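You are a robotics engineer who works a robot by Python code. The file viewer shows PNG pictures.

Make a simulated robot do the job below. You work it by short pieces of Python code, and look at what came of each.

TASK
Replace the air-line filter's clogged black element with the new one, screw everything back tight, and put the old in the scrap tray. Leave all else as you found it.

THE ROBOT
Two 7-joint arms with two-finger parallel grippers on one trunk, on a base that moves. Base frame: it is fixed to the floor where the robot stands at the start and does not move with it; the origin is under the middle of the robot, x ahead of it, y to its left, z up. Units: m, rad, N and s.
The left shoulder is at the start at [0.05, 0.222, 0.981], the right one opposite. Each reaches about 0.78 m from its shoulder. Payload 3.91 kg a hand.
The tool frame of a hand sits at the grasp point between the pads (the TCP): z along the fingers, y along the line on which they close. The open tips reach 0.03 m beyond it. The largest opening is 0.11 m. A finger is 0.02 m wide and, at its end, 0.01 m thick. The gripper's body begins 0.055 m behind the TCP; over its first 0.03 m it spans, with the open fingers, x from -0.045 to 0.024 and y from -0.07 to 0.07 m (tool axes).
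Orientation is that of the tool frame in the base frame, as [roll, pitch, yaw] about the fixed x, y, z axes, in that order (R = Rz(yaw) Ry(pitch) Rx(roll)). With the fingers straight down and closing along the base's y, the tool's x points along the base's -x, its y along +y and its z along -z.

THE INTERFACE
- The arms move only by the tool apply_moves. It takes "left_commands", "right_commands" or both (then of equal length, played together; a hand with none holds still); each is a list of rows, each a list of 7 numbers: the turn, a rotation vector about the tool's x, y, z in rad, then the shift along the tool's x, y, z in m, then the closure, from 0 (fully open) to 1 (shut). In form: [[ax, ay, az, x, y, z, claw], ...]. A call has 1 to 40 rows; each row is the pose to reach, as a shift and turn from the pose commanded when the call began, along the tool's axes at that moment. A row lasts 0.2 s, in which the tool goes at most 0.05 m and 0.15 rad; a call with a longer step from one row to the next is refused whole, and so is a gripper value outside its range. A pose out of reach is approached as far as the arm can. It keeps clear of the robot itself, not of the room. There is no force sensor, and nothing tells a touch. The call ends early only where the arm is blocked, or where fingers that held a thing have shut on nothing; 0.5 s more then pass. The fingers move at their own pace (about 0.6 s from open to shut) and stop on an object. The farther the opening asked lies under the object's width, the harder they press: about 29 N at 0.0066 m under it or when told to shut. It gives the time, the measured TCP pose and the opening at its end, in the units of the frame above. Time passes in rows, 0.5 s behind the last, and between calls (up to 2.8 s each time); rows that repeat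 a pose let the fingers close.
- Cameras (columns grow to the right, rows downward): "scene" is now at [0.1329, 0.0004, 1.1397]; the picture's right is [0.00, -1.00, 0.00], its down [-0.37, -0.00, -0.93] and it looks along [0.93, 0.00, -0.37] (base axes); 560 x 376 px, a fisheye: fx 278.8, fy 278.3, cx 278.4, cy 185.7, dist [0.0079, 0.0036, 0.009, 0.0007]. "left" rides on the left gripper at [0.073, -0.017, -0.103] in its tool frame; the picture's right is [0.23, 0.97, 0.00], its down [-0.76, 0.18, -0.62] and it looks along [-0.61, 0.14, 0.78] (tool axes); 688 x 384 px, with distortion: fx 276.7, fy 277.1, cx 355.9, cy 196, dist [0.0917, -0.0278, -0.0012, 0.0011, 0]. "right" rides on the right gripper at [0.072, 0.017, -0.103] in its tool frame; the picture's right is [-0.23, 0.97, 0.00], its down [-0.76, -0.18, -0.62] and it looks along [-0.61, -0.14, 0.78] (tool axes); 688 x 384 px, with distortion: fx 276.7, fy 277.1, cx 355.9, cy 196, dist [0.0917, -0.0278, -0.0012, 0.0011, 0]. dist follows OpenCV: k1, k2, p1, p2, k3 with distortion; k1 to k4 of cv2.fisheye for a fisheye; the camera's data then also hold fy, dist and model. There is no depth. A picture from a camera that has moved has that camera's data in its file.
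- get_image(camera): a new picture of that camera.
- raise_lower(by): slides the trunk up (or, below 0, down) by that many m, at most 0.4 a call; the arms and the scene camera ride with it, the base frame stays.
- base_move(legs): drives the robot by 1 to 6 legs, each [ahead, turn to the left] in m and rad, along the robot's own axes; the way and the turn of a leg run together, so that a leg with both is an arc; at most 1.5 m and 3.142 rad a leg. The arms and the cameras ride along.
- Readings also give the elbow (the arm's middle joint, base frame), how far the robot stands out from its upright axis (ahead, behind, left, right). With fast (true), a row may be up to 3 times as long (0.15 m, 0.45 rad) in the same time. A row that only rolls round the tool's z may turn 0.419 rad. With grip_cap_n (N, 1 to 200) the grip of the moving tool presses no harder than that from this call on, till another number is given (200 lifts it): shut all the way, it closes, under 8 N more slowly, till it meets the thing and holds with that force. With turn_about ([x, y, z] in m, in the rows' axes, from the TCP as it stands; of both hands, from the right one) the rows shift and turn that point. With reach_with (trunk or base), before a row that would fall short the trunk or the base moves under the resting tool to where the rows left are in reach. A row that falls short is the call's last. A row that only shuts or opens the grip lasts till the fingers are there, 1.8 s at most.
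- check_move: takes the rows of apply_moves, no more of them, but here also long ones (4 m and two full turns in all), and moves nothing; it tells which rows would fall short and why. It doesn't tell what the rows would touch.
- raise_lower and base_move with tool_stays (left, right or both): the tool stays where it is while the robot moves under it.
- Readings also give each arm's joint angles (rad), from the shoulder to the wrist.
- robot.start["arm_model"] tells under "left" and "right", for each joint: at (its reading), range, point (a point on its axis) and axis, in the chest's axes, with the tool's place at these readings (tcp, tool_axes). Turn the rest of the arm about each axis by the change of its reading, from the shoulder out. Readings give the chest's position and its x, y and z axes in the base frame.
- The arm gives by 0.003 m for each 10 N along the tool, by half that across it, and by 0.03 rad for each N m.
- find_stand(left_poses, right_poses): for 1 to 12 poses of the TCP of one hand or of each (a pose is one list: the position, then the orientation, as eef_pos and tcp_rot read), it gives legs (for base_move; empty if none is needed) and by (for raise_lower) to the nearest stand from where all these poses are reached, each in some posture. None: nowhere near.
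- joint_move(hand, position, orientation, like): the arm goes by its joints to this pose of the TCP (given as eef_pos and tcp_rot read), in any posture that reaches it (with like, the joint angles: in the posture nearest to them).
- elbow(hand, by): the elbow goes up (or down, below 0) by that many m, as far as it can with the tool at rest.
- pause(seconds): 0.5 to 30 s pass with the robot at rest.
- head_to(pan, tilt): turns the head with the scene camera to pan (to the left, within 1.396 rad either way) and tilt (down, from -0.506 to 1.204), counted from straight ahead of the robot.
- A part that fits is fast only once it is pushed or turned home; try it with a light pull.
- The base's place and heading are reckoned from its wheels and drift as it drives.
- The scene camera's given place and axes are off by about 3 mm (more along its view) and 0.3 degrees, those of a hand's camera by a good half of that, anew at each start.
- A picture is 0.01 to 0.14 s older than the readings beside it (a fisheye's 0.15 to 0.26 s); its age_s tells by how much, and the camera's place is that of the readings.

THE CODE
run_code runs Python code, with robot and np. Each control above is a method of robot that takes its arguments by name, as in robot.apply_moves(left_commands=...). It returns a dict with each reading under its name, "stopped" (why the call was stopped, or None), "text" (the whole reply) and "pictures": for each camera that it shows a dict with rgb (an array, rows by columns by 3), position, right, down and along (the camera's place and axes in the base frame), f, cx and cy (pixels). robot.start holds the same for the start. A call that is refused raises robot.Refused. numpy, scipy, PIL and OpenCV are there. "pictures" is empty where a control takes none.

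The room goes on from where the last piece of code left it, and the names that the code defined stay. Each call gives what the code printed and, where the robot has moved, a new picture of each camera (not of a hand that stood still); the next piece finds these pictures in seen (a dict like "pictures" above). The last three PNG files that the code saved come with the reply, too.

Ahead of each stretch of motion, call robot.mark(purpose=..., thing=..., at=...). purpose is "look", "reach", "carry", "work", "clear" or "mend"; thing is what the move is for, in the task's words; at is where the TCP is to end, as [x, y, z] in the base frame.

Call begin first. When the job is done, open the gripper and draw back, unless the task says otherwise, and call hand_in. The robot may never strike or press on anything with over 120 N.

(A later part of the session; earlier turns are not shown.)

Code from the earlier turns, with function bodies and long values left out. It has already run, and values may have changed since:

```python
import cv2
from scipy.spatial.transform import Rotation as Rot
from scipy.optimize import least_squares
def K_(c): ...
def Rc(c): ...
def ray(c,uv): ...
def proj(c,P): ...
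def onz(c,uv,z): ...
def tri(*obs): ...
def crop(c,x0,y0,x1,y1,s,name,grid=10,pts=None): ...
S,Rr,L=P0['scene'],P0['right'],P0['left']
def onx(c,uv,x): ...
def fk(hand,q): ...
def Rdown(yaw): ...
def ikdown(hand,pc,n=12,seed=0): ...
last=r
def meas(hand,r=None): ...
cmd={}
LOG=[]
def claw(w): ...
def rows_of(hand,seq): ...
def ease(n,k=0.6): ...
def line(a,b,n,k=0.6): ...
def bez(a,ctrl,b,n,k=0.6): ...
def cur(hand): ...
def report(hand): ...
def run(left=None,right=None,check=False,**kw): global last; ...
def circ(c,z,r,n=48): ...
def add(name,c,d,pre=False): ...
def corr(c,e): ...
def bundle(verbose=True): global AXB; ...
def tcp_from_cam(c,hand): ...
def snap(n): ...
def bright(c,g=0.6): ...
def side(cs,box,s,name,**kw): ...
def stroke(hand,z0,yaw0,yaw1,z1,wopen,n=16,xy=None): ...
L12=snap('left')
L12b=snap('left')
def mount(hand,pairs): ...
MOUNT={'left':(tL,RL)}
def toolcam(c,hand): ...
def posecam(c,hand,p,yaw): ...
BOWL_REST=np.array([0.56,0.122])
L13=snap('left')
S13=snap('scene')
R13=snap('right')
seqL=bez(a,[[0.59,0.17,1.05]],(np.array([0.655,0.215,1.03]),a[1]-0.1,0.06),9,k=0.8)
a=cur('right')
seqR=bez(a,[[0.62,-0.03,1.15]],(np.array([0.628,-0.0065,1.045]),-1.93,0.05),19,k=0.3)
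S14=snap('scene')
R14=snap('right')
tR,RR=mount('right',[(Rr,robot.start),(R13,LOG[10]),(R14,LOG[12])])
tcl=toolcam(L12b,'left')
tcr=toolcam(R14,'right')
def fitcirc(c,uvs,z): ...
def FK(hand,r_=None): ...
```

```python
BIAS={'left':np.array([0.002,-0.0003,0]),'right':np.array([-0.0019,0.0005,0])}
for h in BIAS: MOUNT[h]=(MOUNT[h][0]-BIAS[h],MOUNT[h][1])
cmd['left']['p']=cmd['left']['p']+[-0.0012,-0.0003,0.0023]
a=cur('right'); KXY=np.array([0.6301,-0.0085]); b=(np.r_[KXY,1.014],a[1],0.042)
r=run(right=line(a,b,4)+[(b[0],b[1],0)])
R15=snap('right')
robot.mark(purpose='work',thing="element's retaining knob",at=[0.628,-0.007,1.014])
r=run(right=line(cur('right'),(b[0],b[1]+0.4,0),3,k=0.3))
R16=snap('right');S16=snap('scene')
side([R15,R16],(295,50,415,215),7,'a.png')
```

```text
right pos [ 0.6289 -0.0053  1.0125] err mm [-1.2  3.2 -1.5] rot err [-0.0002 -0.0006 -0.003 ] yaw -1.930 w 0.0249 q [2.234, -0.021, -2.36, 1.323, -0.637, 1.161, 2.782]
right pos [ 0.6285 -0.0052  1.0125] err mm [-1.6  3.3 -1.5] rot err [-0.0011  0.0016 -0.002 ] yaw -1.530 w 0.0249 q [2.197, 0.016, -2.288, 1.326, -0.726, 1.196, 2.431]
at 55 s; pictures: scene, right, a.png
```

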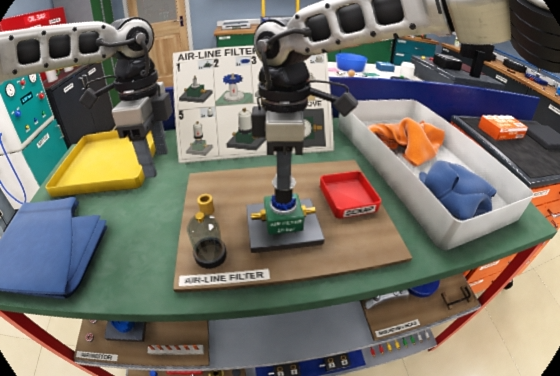

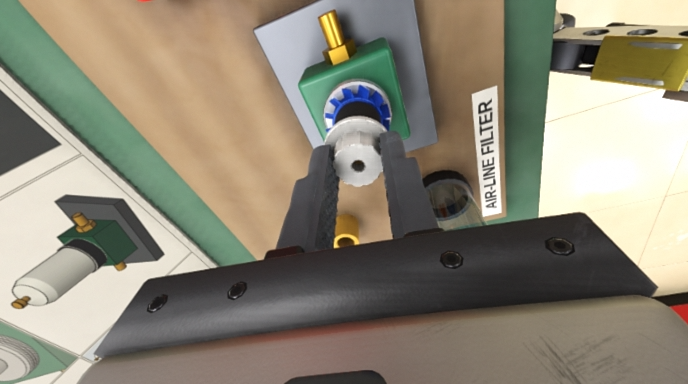

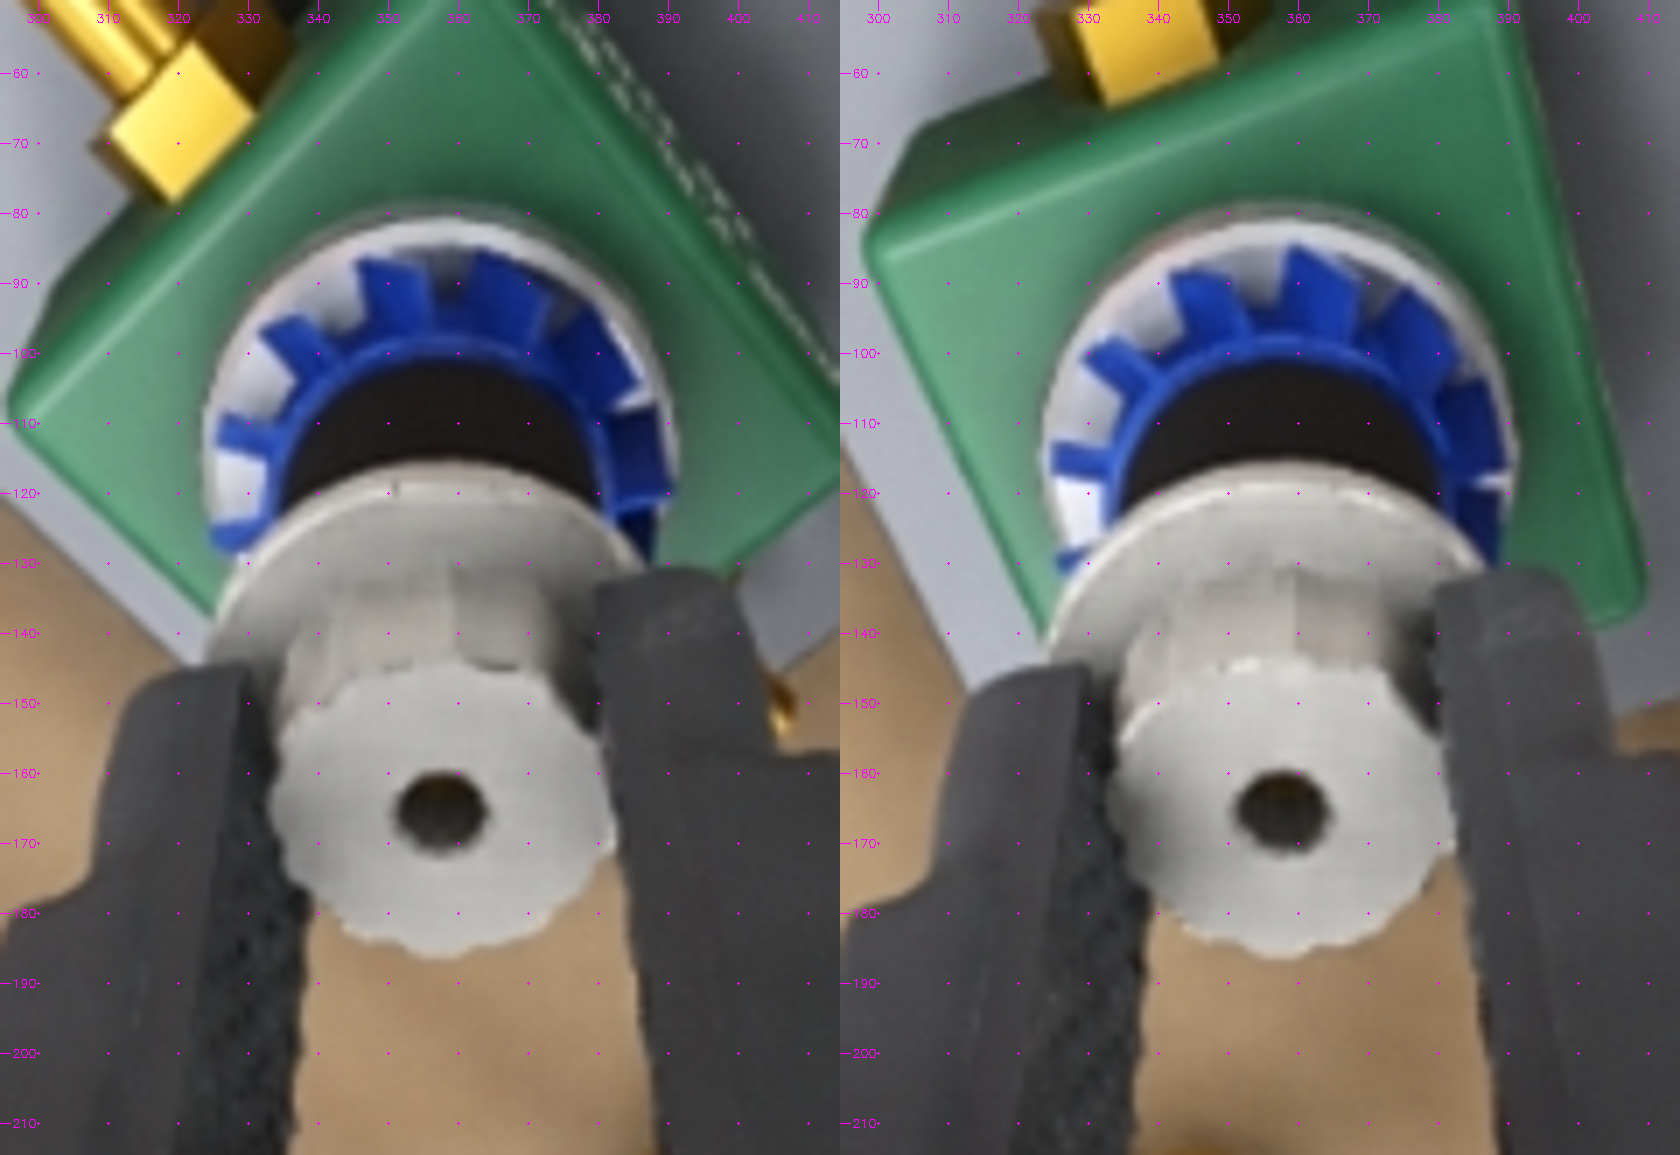

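```python
print(onz(toolcam(R16,'right'),(357.6,165.5),0.018))
a=cur('right')
r=run(right=line(a,(a[0]+[0,0,0.0035],3.87,0),15,k=0.2)); knob_turn=5.8
R17=snap('right');S17=snap('scene'); print(FK('right'))
side([R16,R17],(295,50,415,215),7,'a.png')
```

```text
[ 0.0004 -0.0002  0.018 ]
right pos [ 0.6276 -0.0069  1.0134] err mm [-2.5  1.6 -4.1] rot err [-0.0004 -0.0004  0.0042] yaw 3.870 w 0.0249 q [1.796, 0.19, -1.655, 1.326, -1.346, 1.587, -2.745]
[ 0.6281 -0.0076  1.0145]
at 58 s; pictures: scene, right, a.png
```

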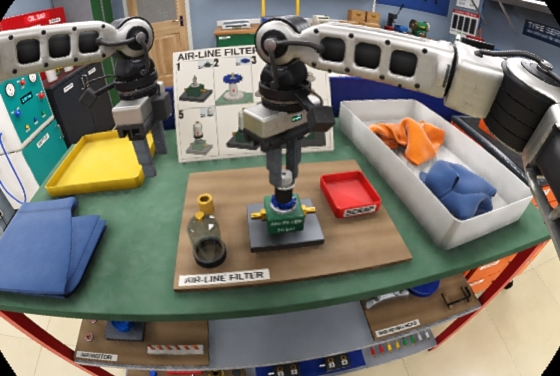

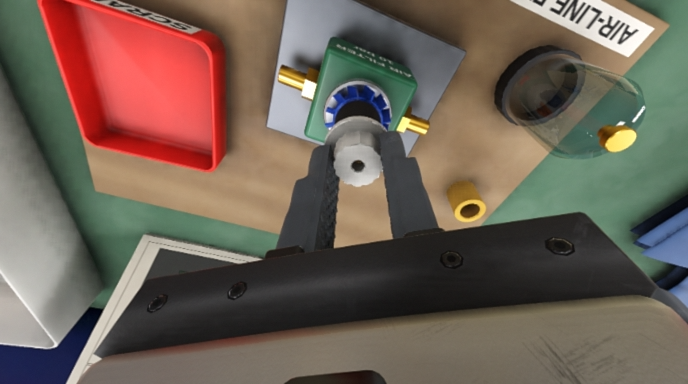

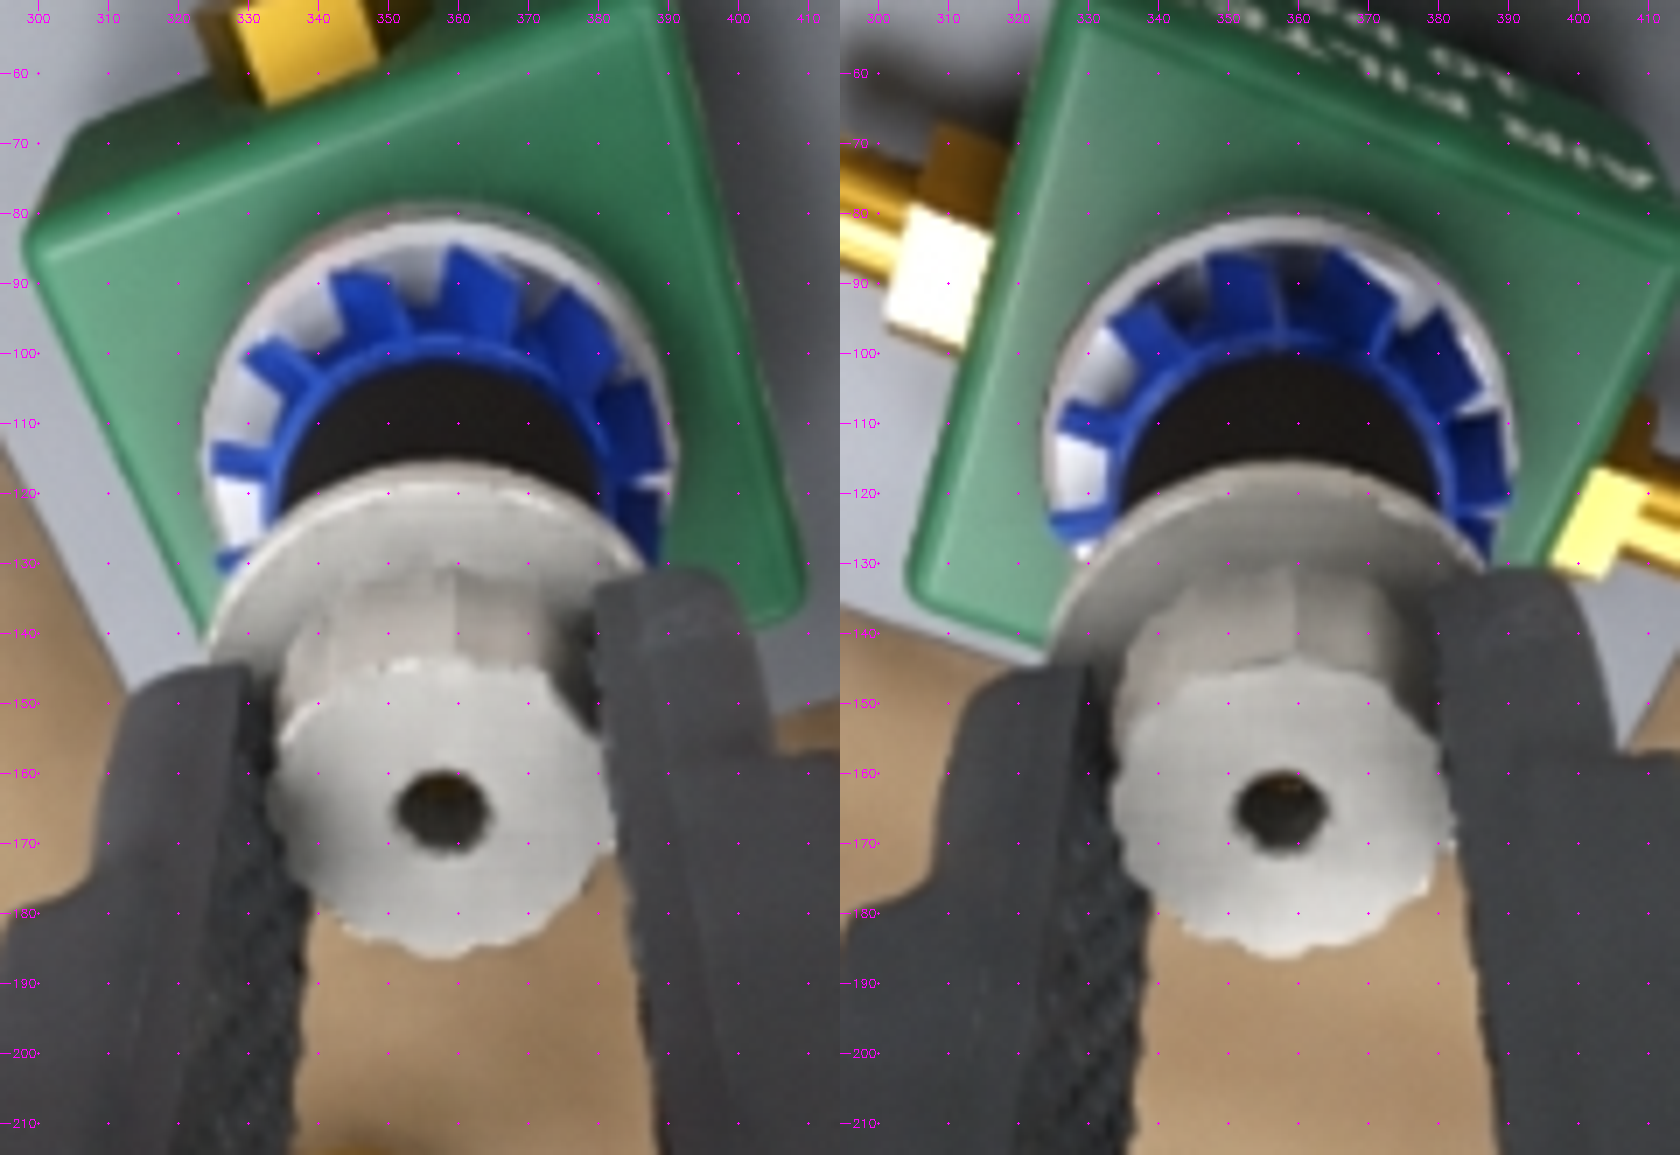

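```python
r=run(right=stroke('right',1.0149,-1.93,3.87,1.0184,0.038)); knob_turn+=5.8
R18=snap('right');S18=snap('scene'); print(FK('right'))
side([R17,R18],(295,50,415,215),7,'a.png')
```

```text
right pos [ 0.628  -0.0078  1.0159] err mm [-2.1  0.7 -2.5] rot err [-0.0022  0.0034  0.0012] yaw 3.870 w 0.0249 q [1.791, 0.19, -1.639, 1.323, -1.354, 1.602, -2.74]
[ 0.628  -0.0078  1.0172]
at 66 s; pictures: scene, a.png
```

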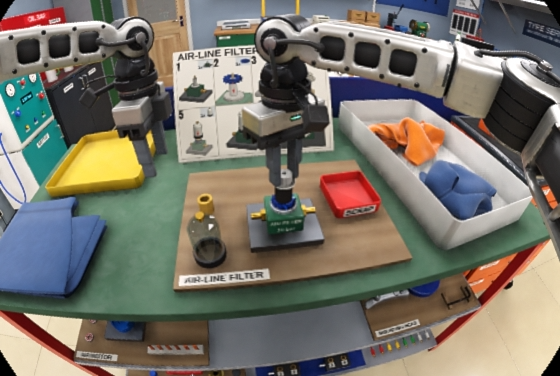

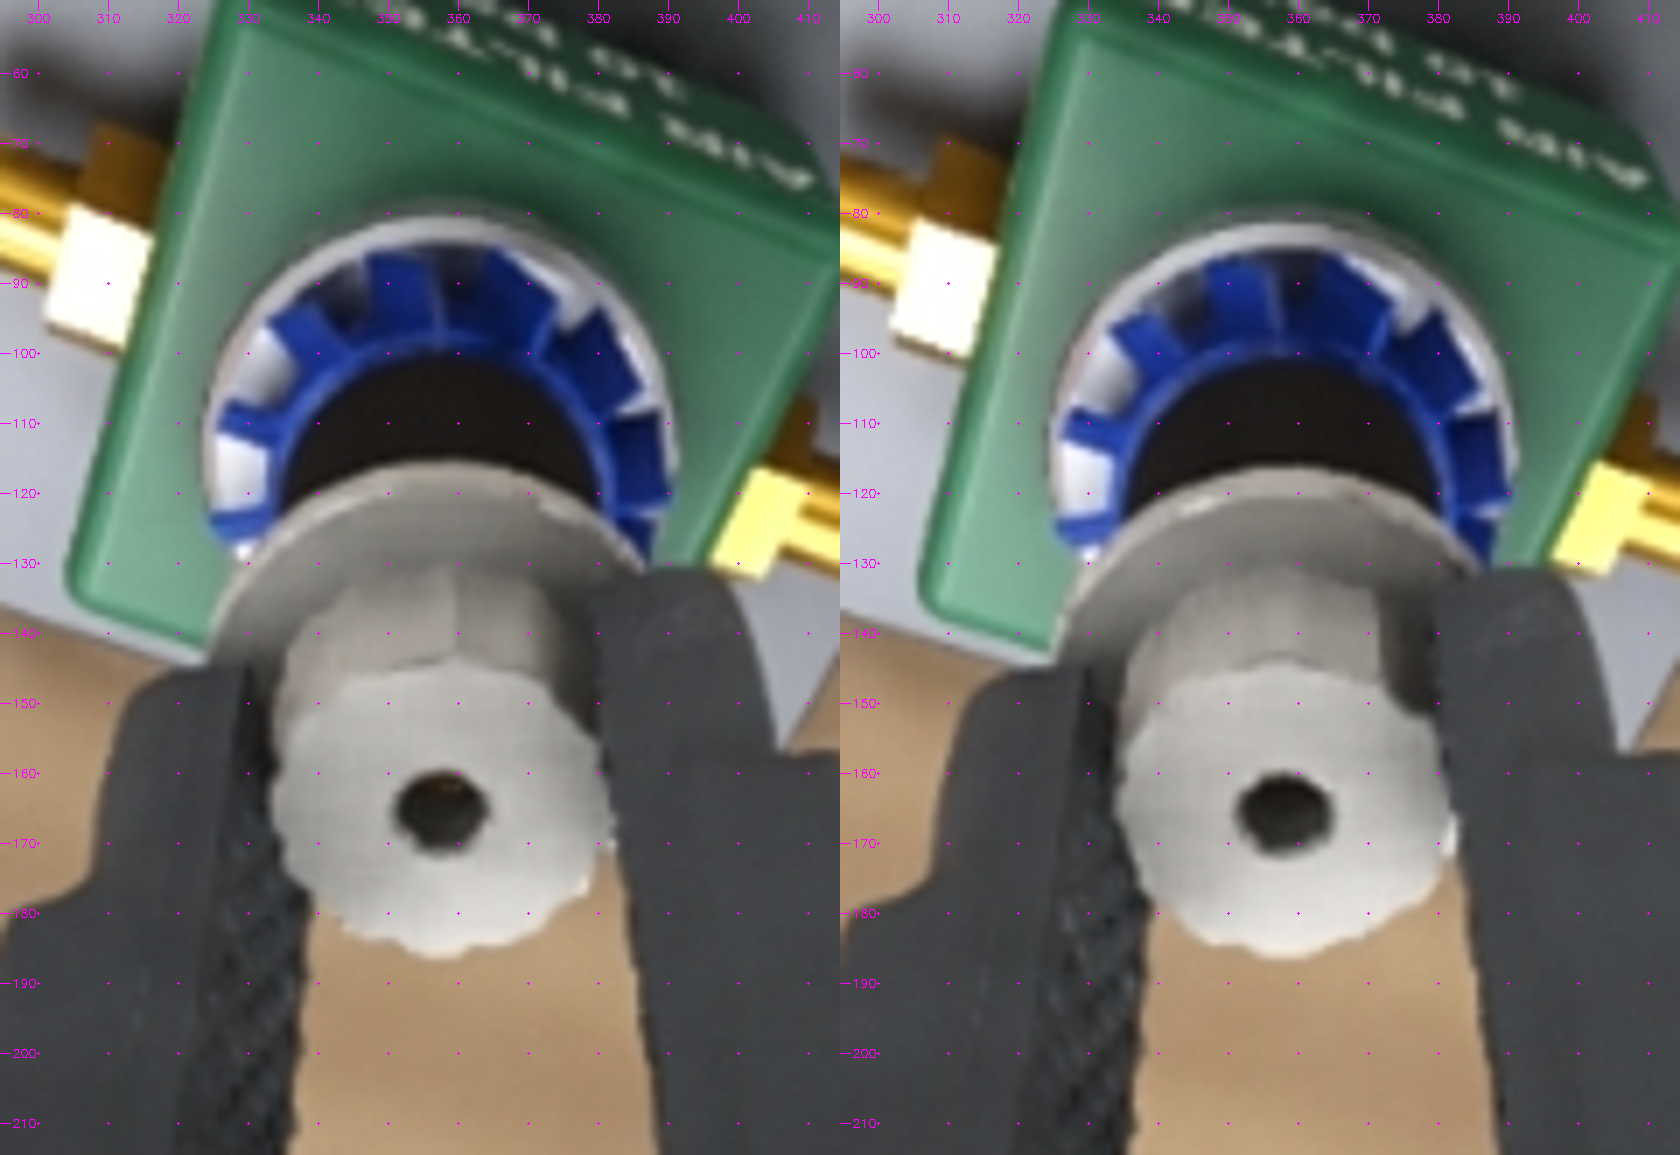

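```python
def relpose(hand,c0,c1,p0,yaw,feats):
    cam=posecam(c0,hand,p0,yaw)
    uv=np.array([f[:2] for f in feats],np.float32); X=np.array([onz(cam,f[:2],f[2]) for f in feats])
    g0,g1=[cv2.cvtColor(c['rgb'],cv2.COLOR_RGB2GRAY) for c in (c0,c1)]
    g1=np.clip(g1*(g0[:200].mean()/g1[:200].mean()),0,255).astype(np.uint8)
    uv1,st,_=cv2.calcOpticalFlowPyrLK(g0,g1,uv.reshape(-1,1,2),None,winSize=(15,15),maxLevel=1); uv1=uv1.reshape(-1,2)
    def f(x):
        Rw=Rot.from_rotvec(x[3:]); Y=Rw.inv().apply(X-p0-x[:3])+p0
        return (proj(cam,Y)-uv1).ravel()
    s=least_squares(f,np.zeros(6),x_scale=1e-3,loss='soft_l1',f_scale=.3)
    print('shift mm',np.round(s.x[:3]*1e3,2),'rot',s.x[3:],'rms',np.sqrt(np.mean(s.fun**2)))
    return s.x
FE=[(267,125,.888),(466,52,.888),(95,191,.872),(668,25,.872),(469,209,.904),(617,138,.971),(146,235,.865),(282,72,.91),(426,128,.91),(213,166,.897),(218,36,.897),(88,142,.897),(307,134,.929),(415,84,.929),(624,52,.872),(654,28,.872),(350,88,.943)]
relpose('right',R17,R18,np.array([0.628,-0.007,1.0143]),3.87,FE);
```

```text
shift mm [-0.62 -0.56  2.12] rot [-0.0033  0.0023 -0.0205] rms 0.10387922713316548
at 66 s; pictures: none, as the robot has not moved
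```

```python
R18b=snap('right'); print(seen.keys(), R17['age_s'],R18['age_s'],R18b['age_s'])
p0=np.array([0.628,-0.007,1.0143])
relpose('right',R17,R18b,p0,3.87,FE)
if 'right' in seen: relpose('right',R17,seen['right'],p0,3.87,FE)
S18b=snap('scene')
side([bright(x,.6) for x in (S14,S17,S18b)],(260,155,308,220),12,'a.png')
```

```text
dict_keys(['scene', 'right', 'left']) 0.074 0.084 0.084
shift mm [-0.64 -0.58  2.12] rot [-0.0031  0.0023 -0.0206] rms 0.10774446012071266
shift mm [-0.62 -0.56  2.12] rot [-0.0033  0.0024 -0.0206] rms 0.1050154306251398
at 66 s; pictures: a.png
```

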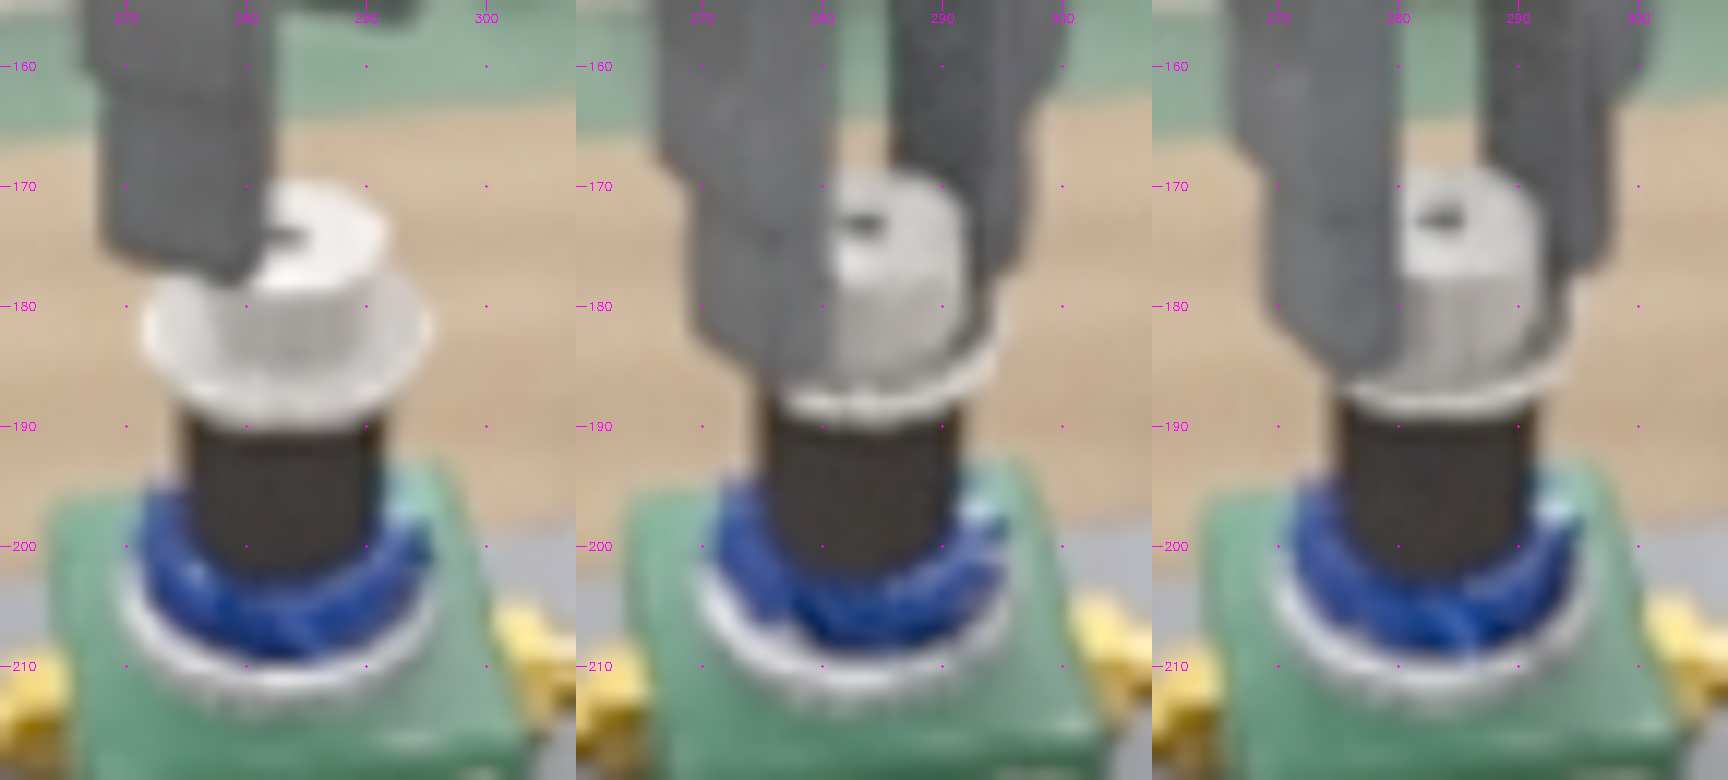

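```python
r=run(right=stroke('right',1.0166,-1.93,3.87,1.0212,0.038)); knob_turn+=5.8
R19=snap('right');S19=snap('scene'); print(FK('right'))
relpose('right',R17,R19,p0,3.87,FE)
side([R18,R19],(295,50,415,215),7,'a.png')
side([bright(x,.6) for x in (S14,S18b,S19)],(260,155,308,220),12,'b.png')
```

```text
right pos [ 0.6292 -0.0074  1.0162] err mm [-0.9  1.1 -5. ] rot err [-0.0042  0.007   0.0082] yaw 3.870 w 0.0248 q [1.782, 0.188, -1.628, 1.319, -1.361, 1.611, -2.749]
[ 0.6278 -0.0074  1.0166]
shift mm [-0.56 -0.63  2.73] rot [-0.0014  0.004  -0.0022] rms 0.2459135891485845
at 74 s; pictures: scene, a.png, b.png
```

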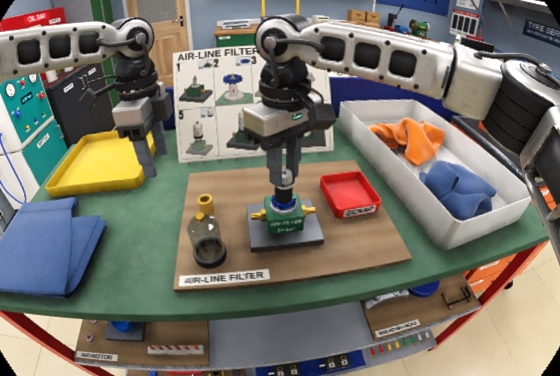

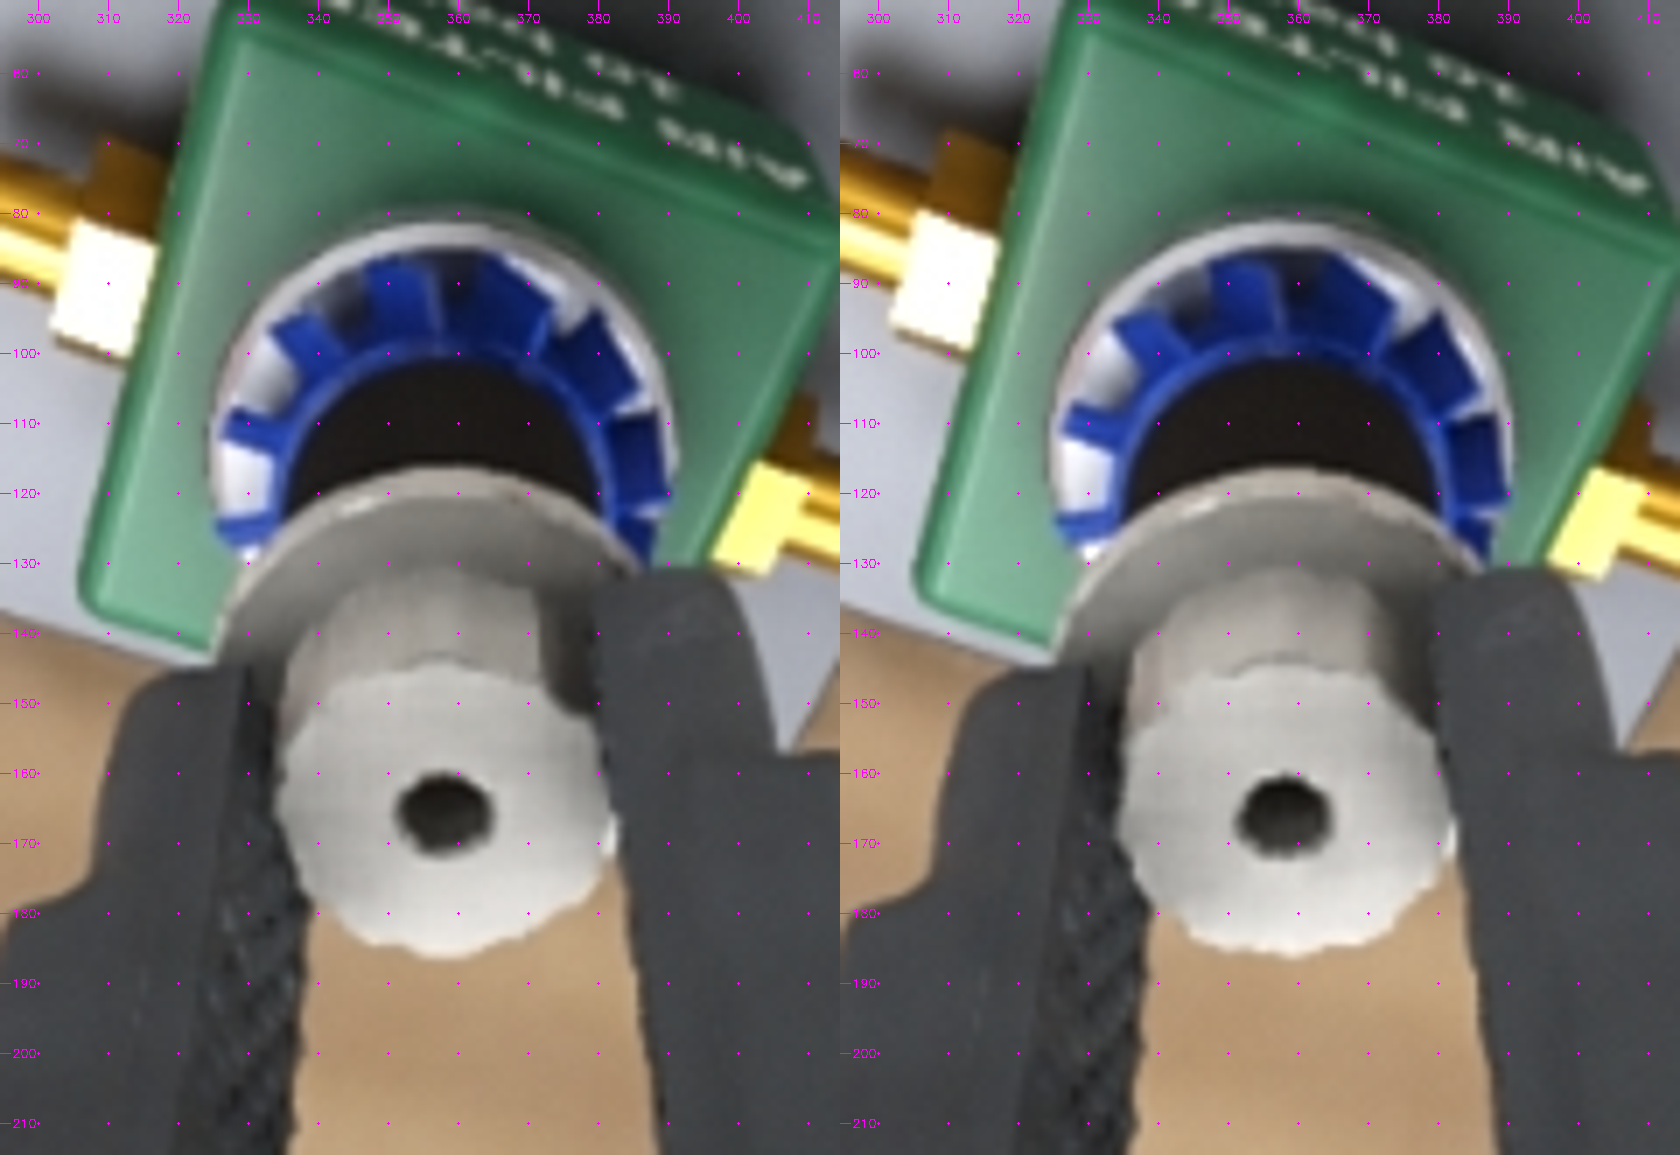

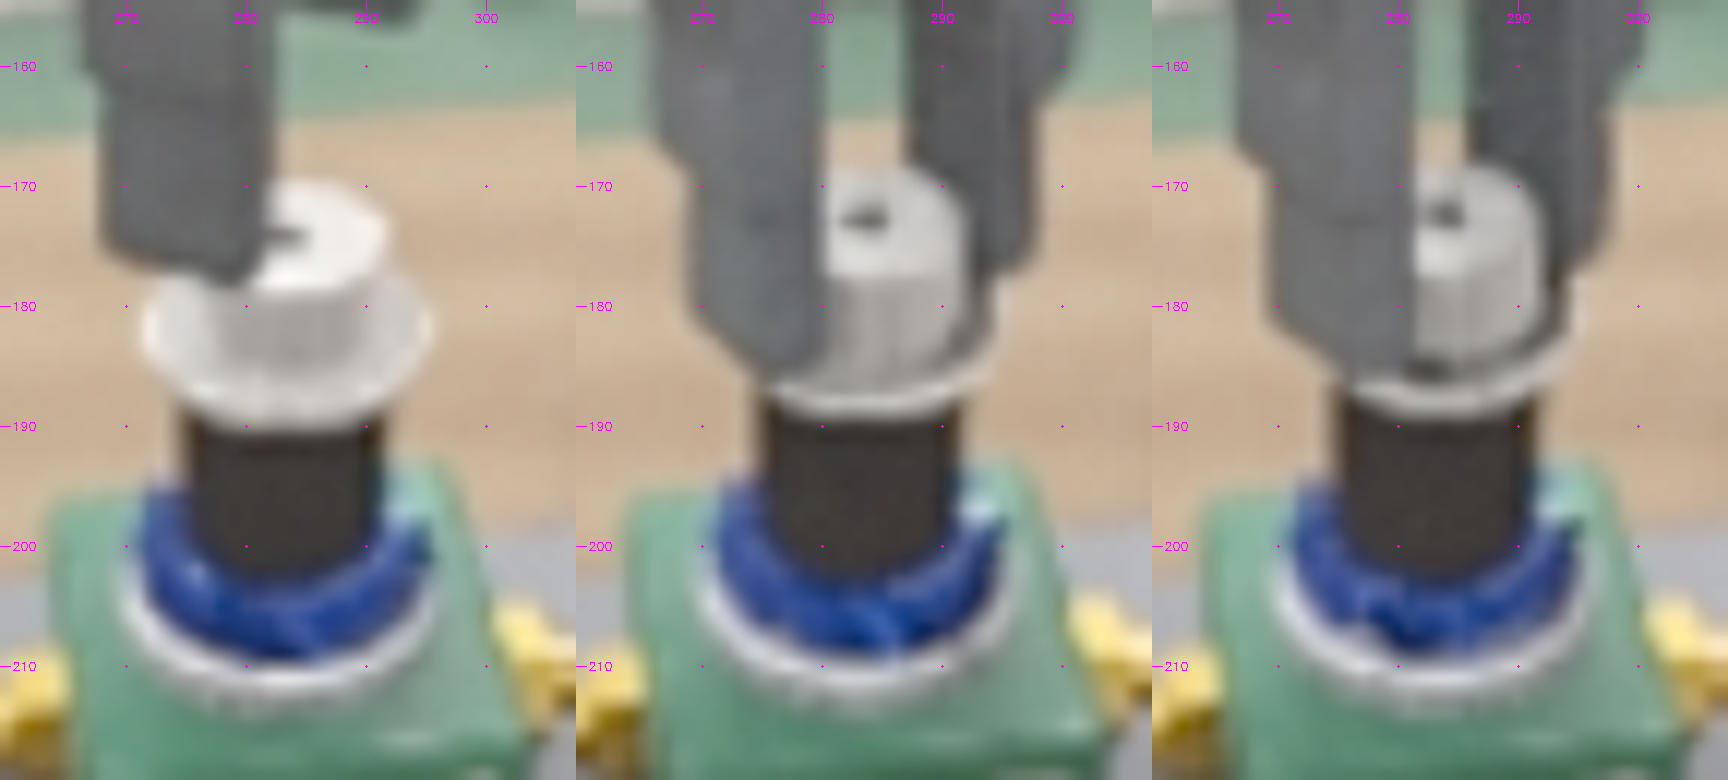

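```python
r=run(right=stroke('right',1.0174,-1.93,3.87,1.0216,0.038)); knob_turn+=5.8
R20=snap('right');S20=snap('scene'); print(FK('right'))
relpose('right',R17,R20,p0,3.87,FE)
side([R19,R20],(295,50,415,215),7,'a.png')
side([bright(x,.6) for x in (S14,S19,S20)],(260,155,308,220),12,'b.png')
```

```text
right pos [ 0.6288 -0.0077  1.0202] err mm [-1.3  0.8 -1.4] rot err [ 0.0011 -0.0004 -0.0018] yaw 3.870 w 0.0248 q [1.794, 0.192, -1.63, 1.323, -1.353, 1.607, -2.742]
[ 0.628  -0.0076  1.0211]
shift mm [-0.39 -0.82  6.91] rot [ 0.0045 -0.0045 -0.004 ] rms 0.2828389372511395
at 83 s; pictures: scene, right, a.png, b.png
```

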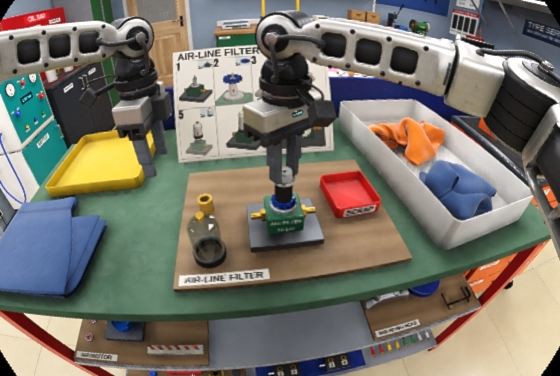

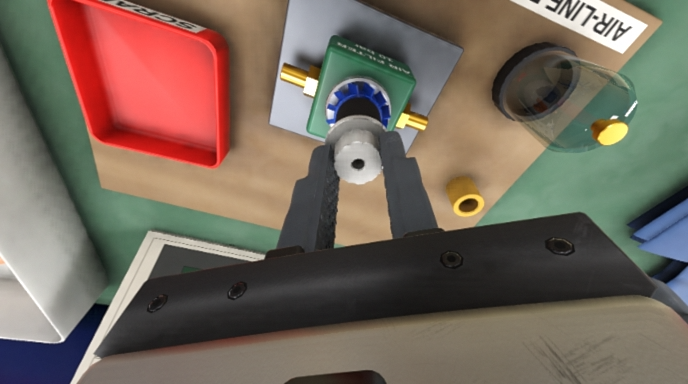

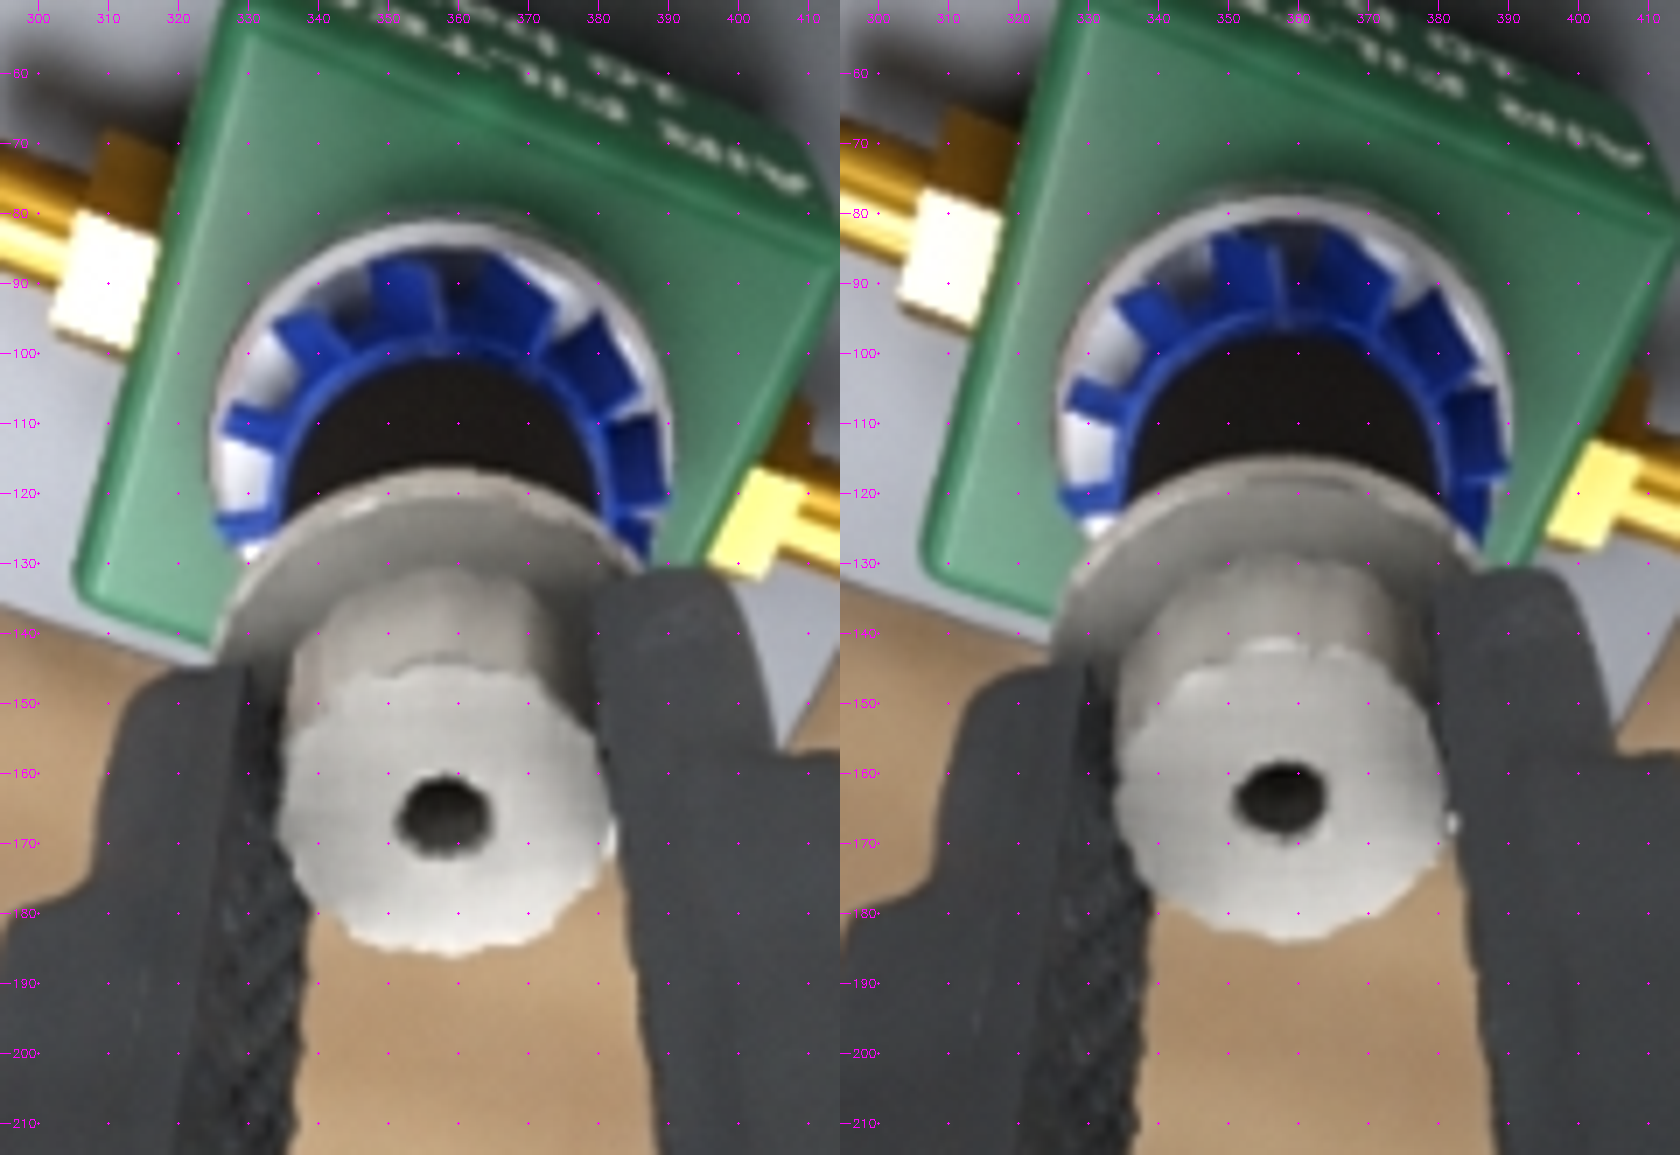

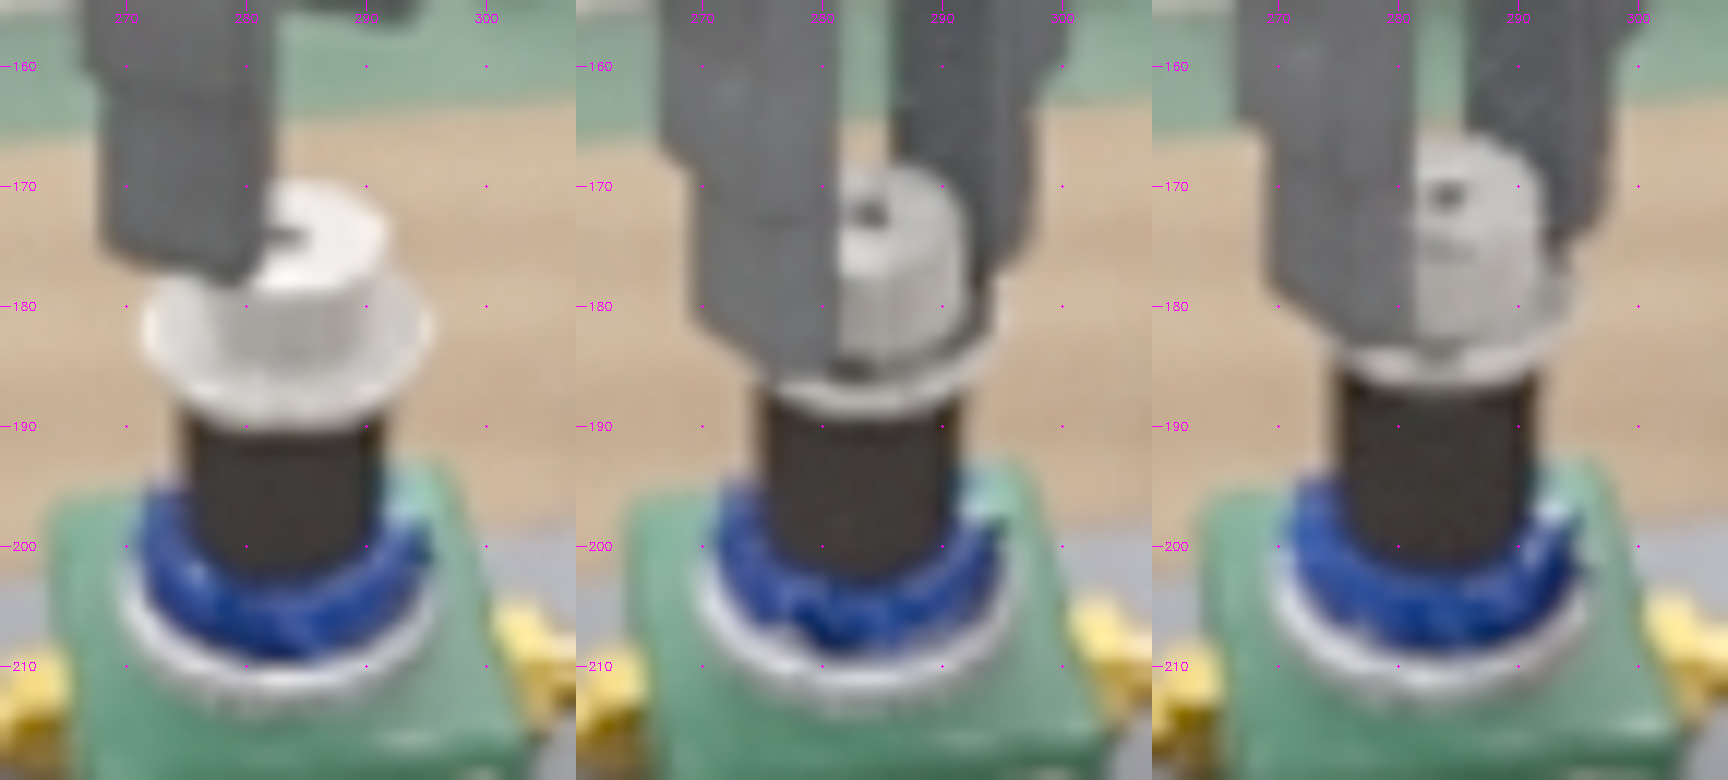

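```python
robot.mark(purpose='carry',thing="element's retaining knob",at=[0.59,-0.15,0.908])
a=cur('right')
r=run(right=line(a,(a[0]+[0,0.0005,0.005],a[1],0),2,k=0))
R21=snap('right');S21=snap('scene'); print(FK('right'))
relpose('right',R17,R21,p0,3.87,FE)
side([R20,R21],(295,50,415,215),7,'a.png')
side([bright(x,.6) for x in (S14,S20,S21)],(260,155,308,220),12,'b.png')
```

```text
right pos [ 0.6283 -0.0065  1.0255] err mm [-1.8  1.5 -1.1] rot err [ 0.0011 -0.0004 -0.0018] yaw 3.870 w 0.0248 q [1.803, 0.188, -1.625, 1.314, -1.347, 1.616, -2.744]
[ 0.6285 -0.007   1.0268]
shift mm [-0.41 -0.43 11.9 ] rot [ 0.0046 -0.0042 -0.0052] rms 0.32076337402647004
at 83 s; pictures: scene, right, a.png, b.png
```

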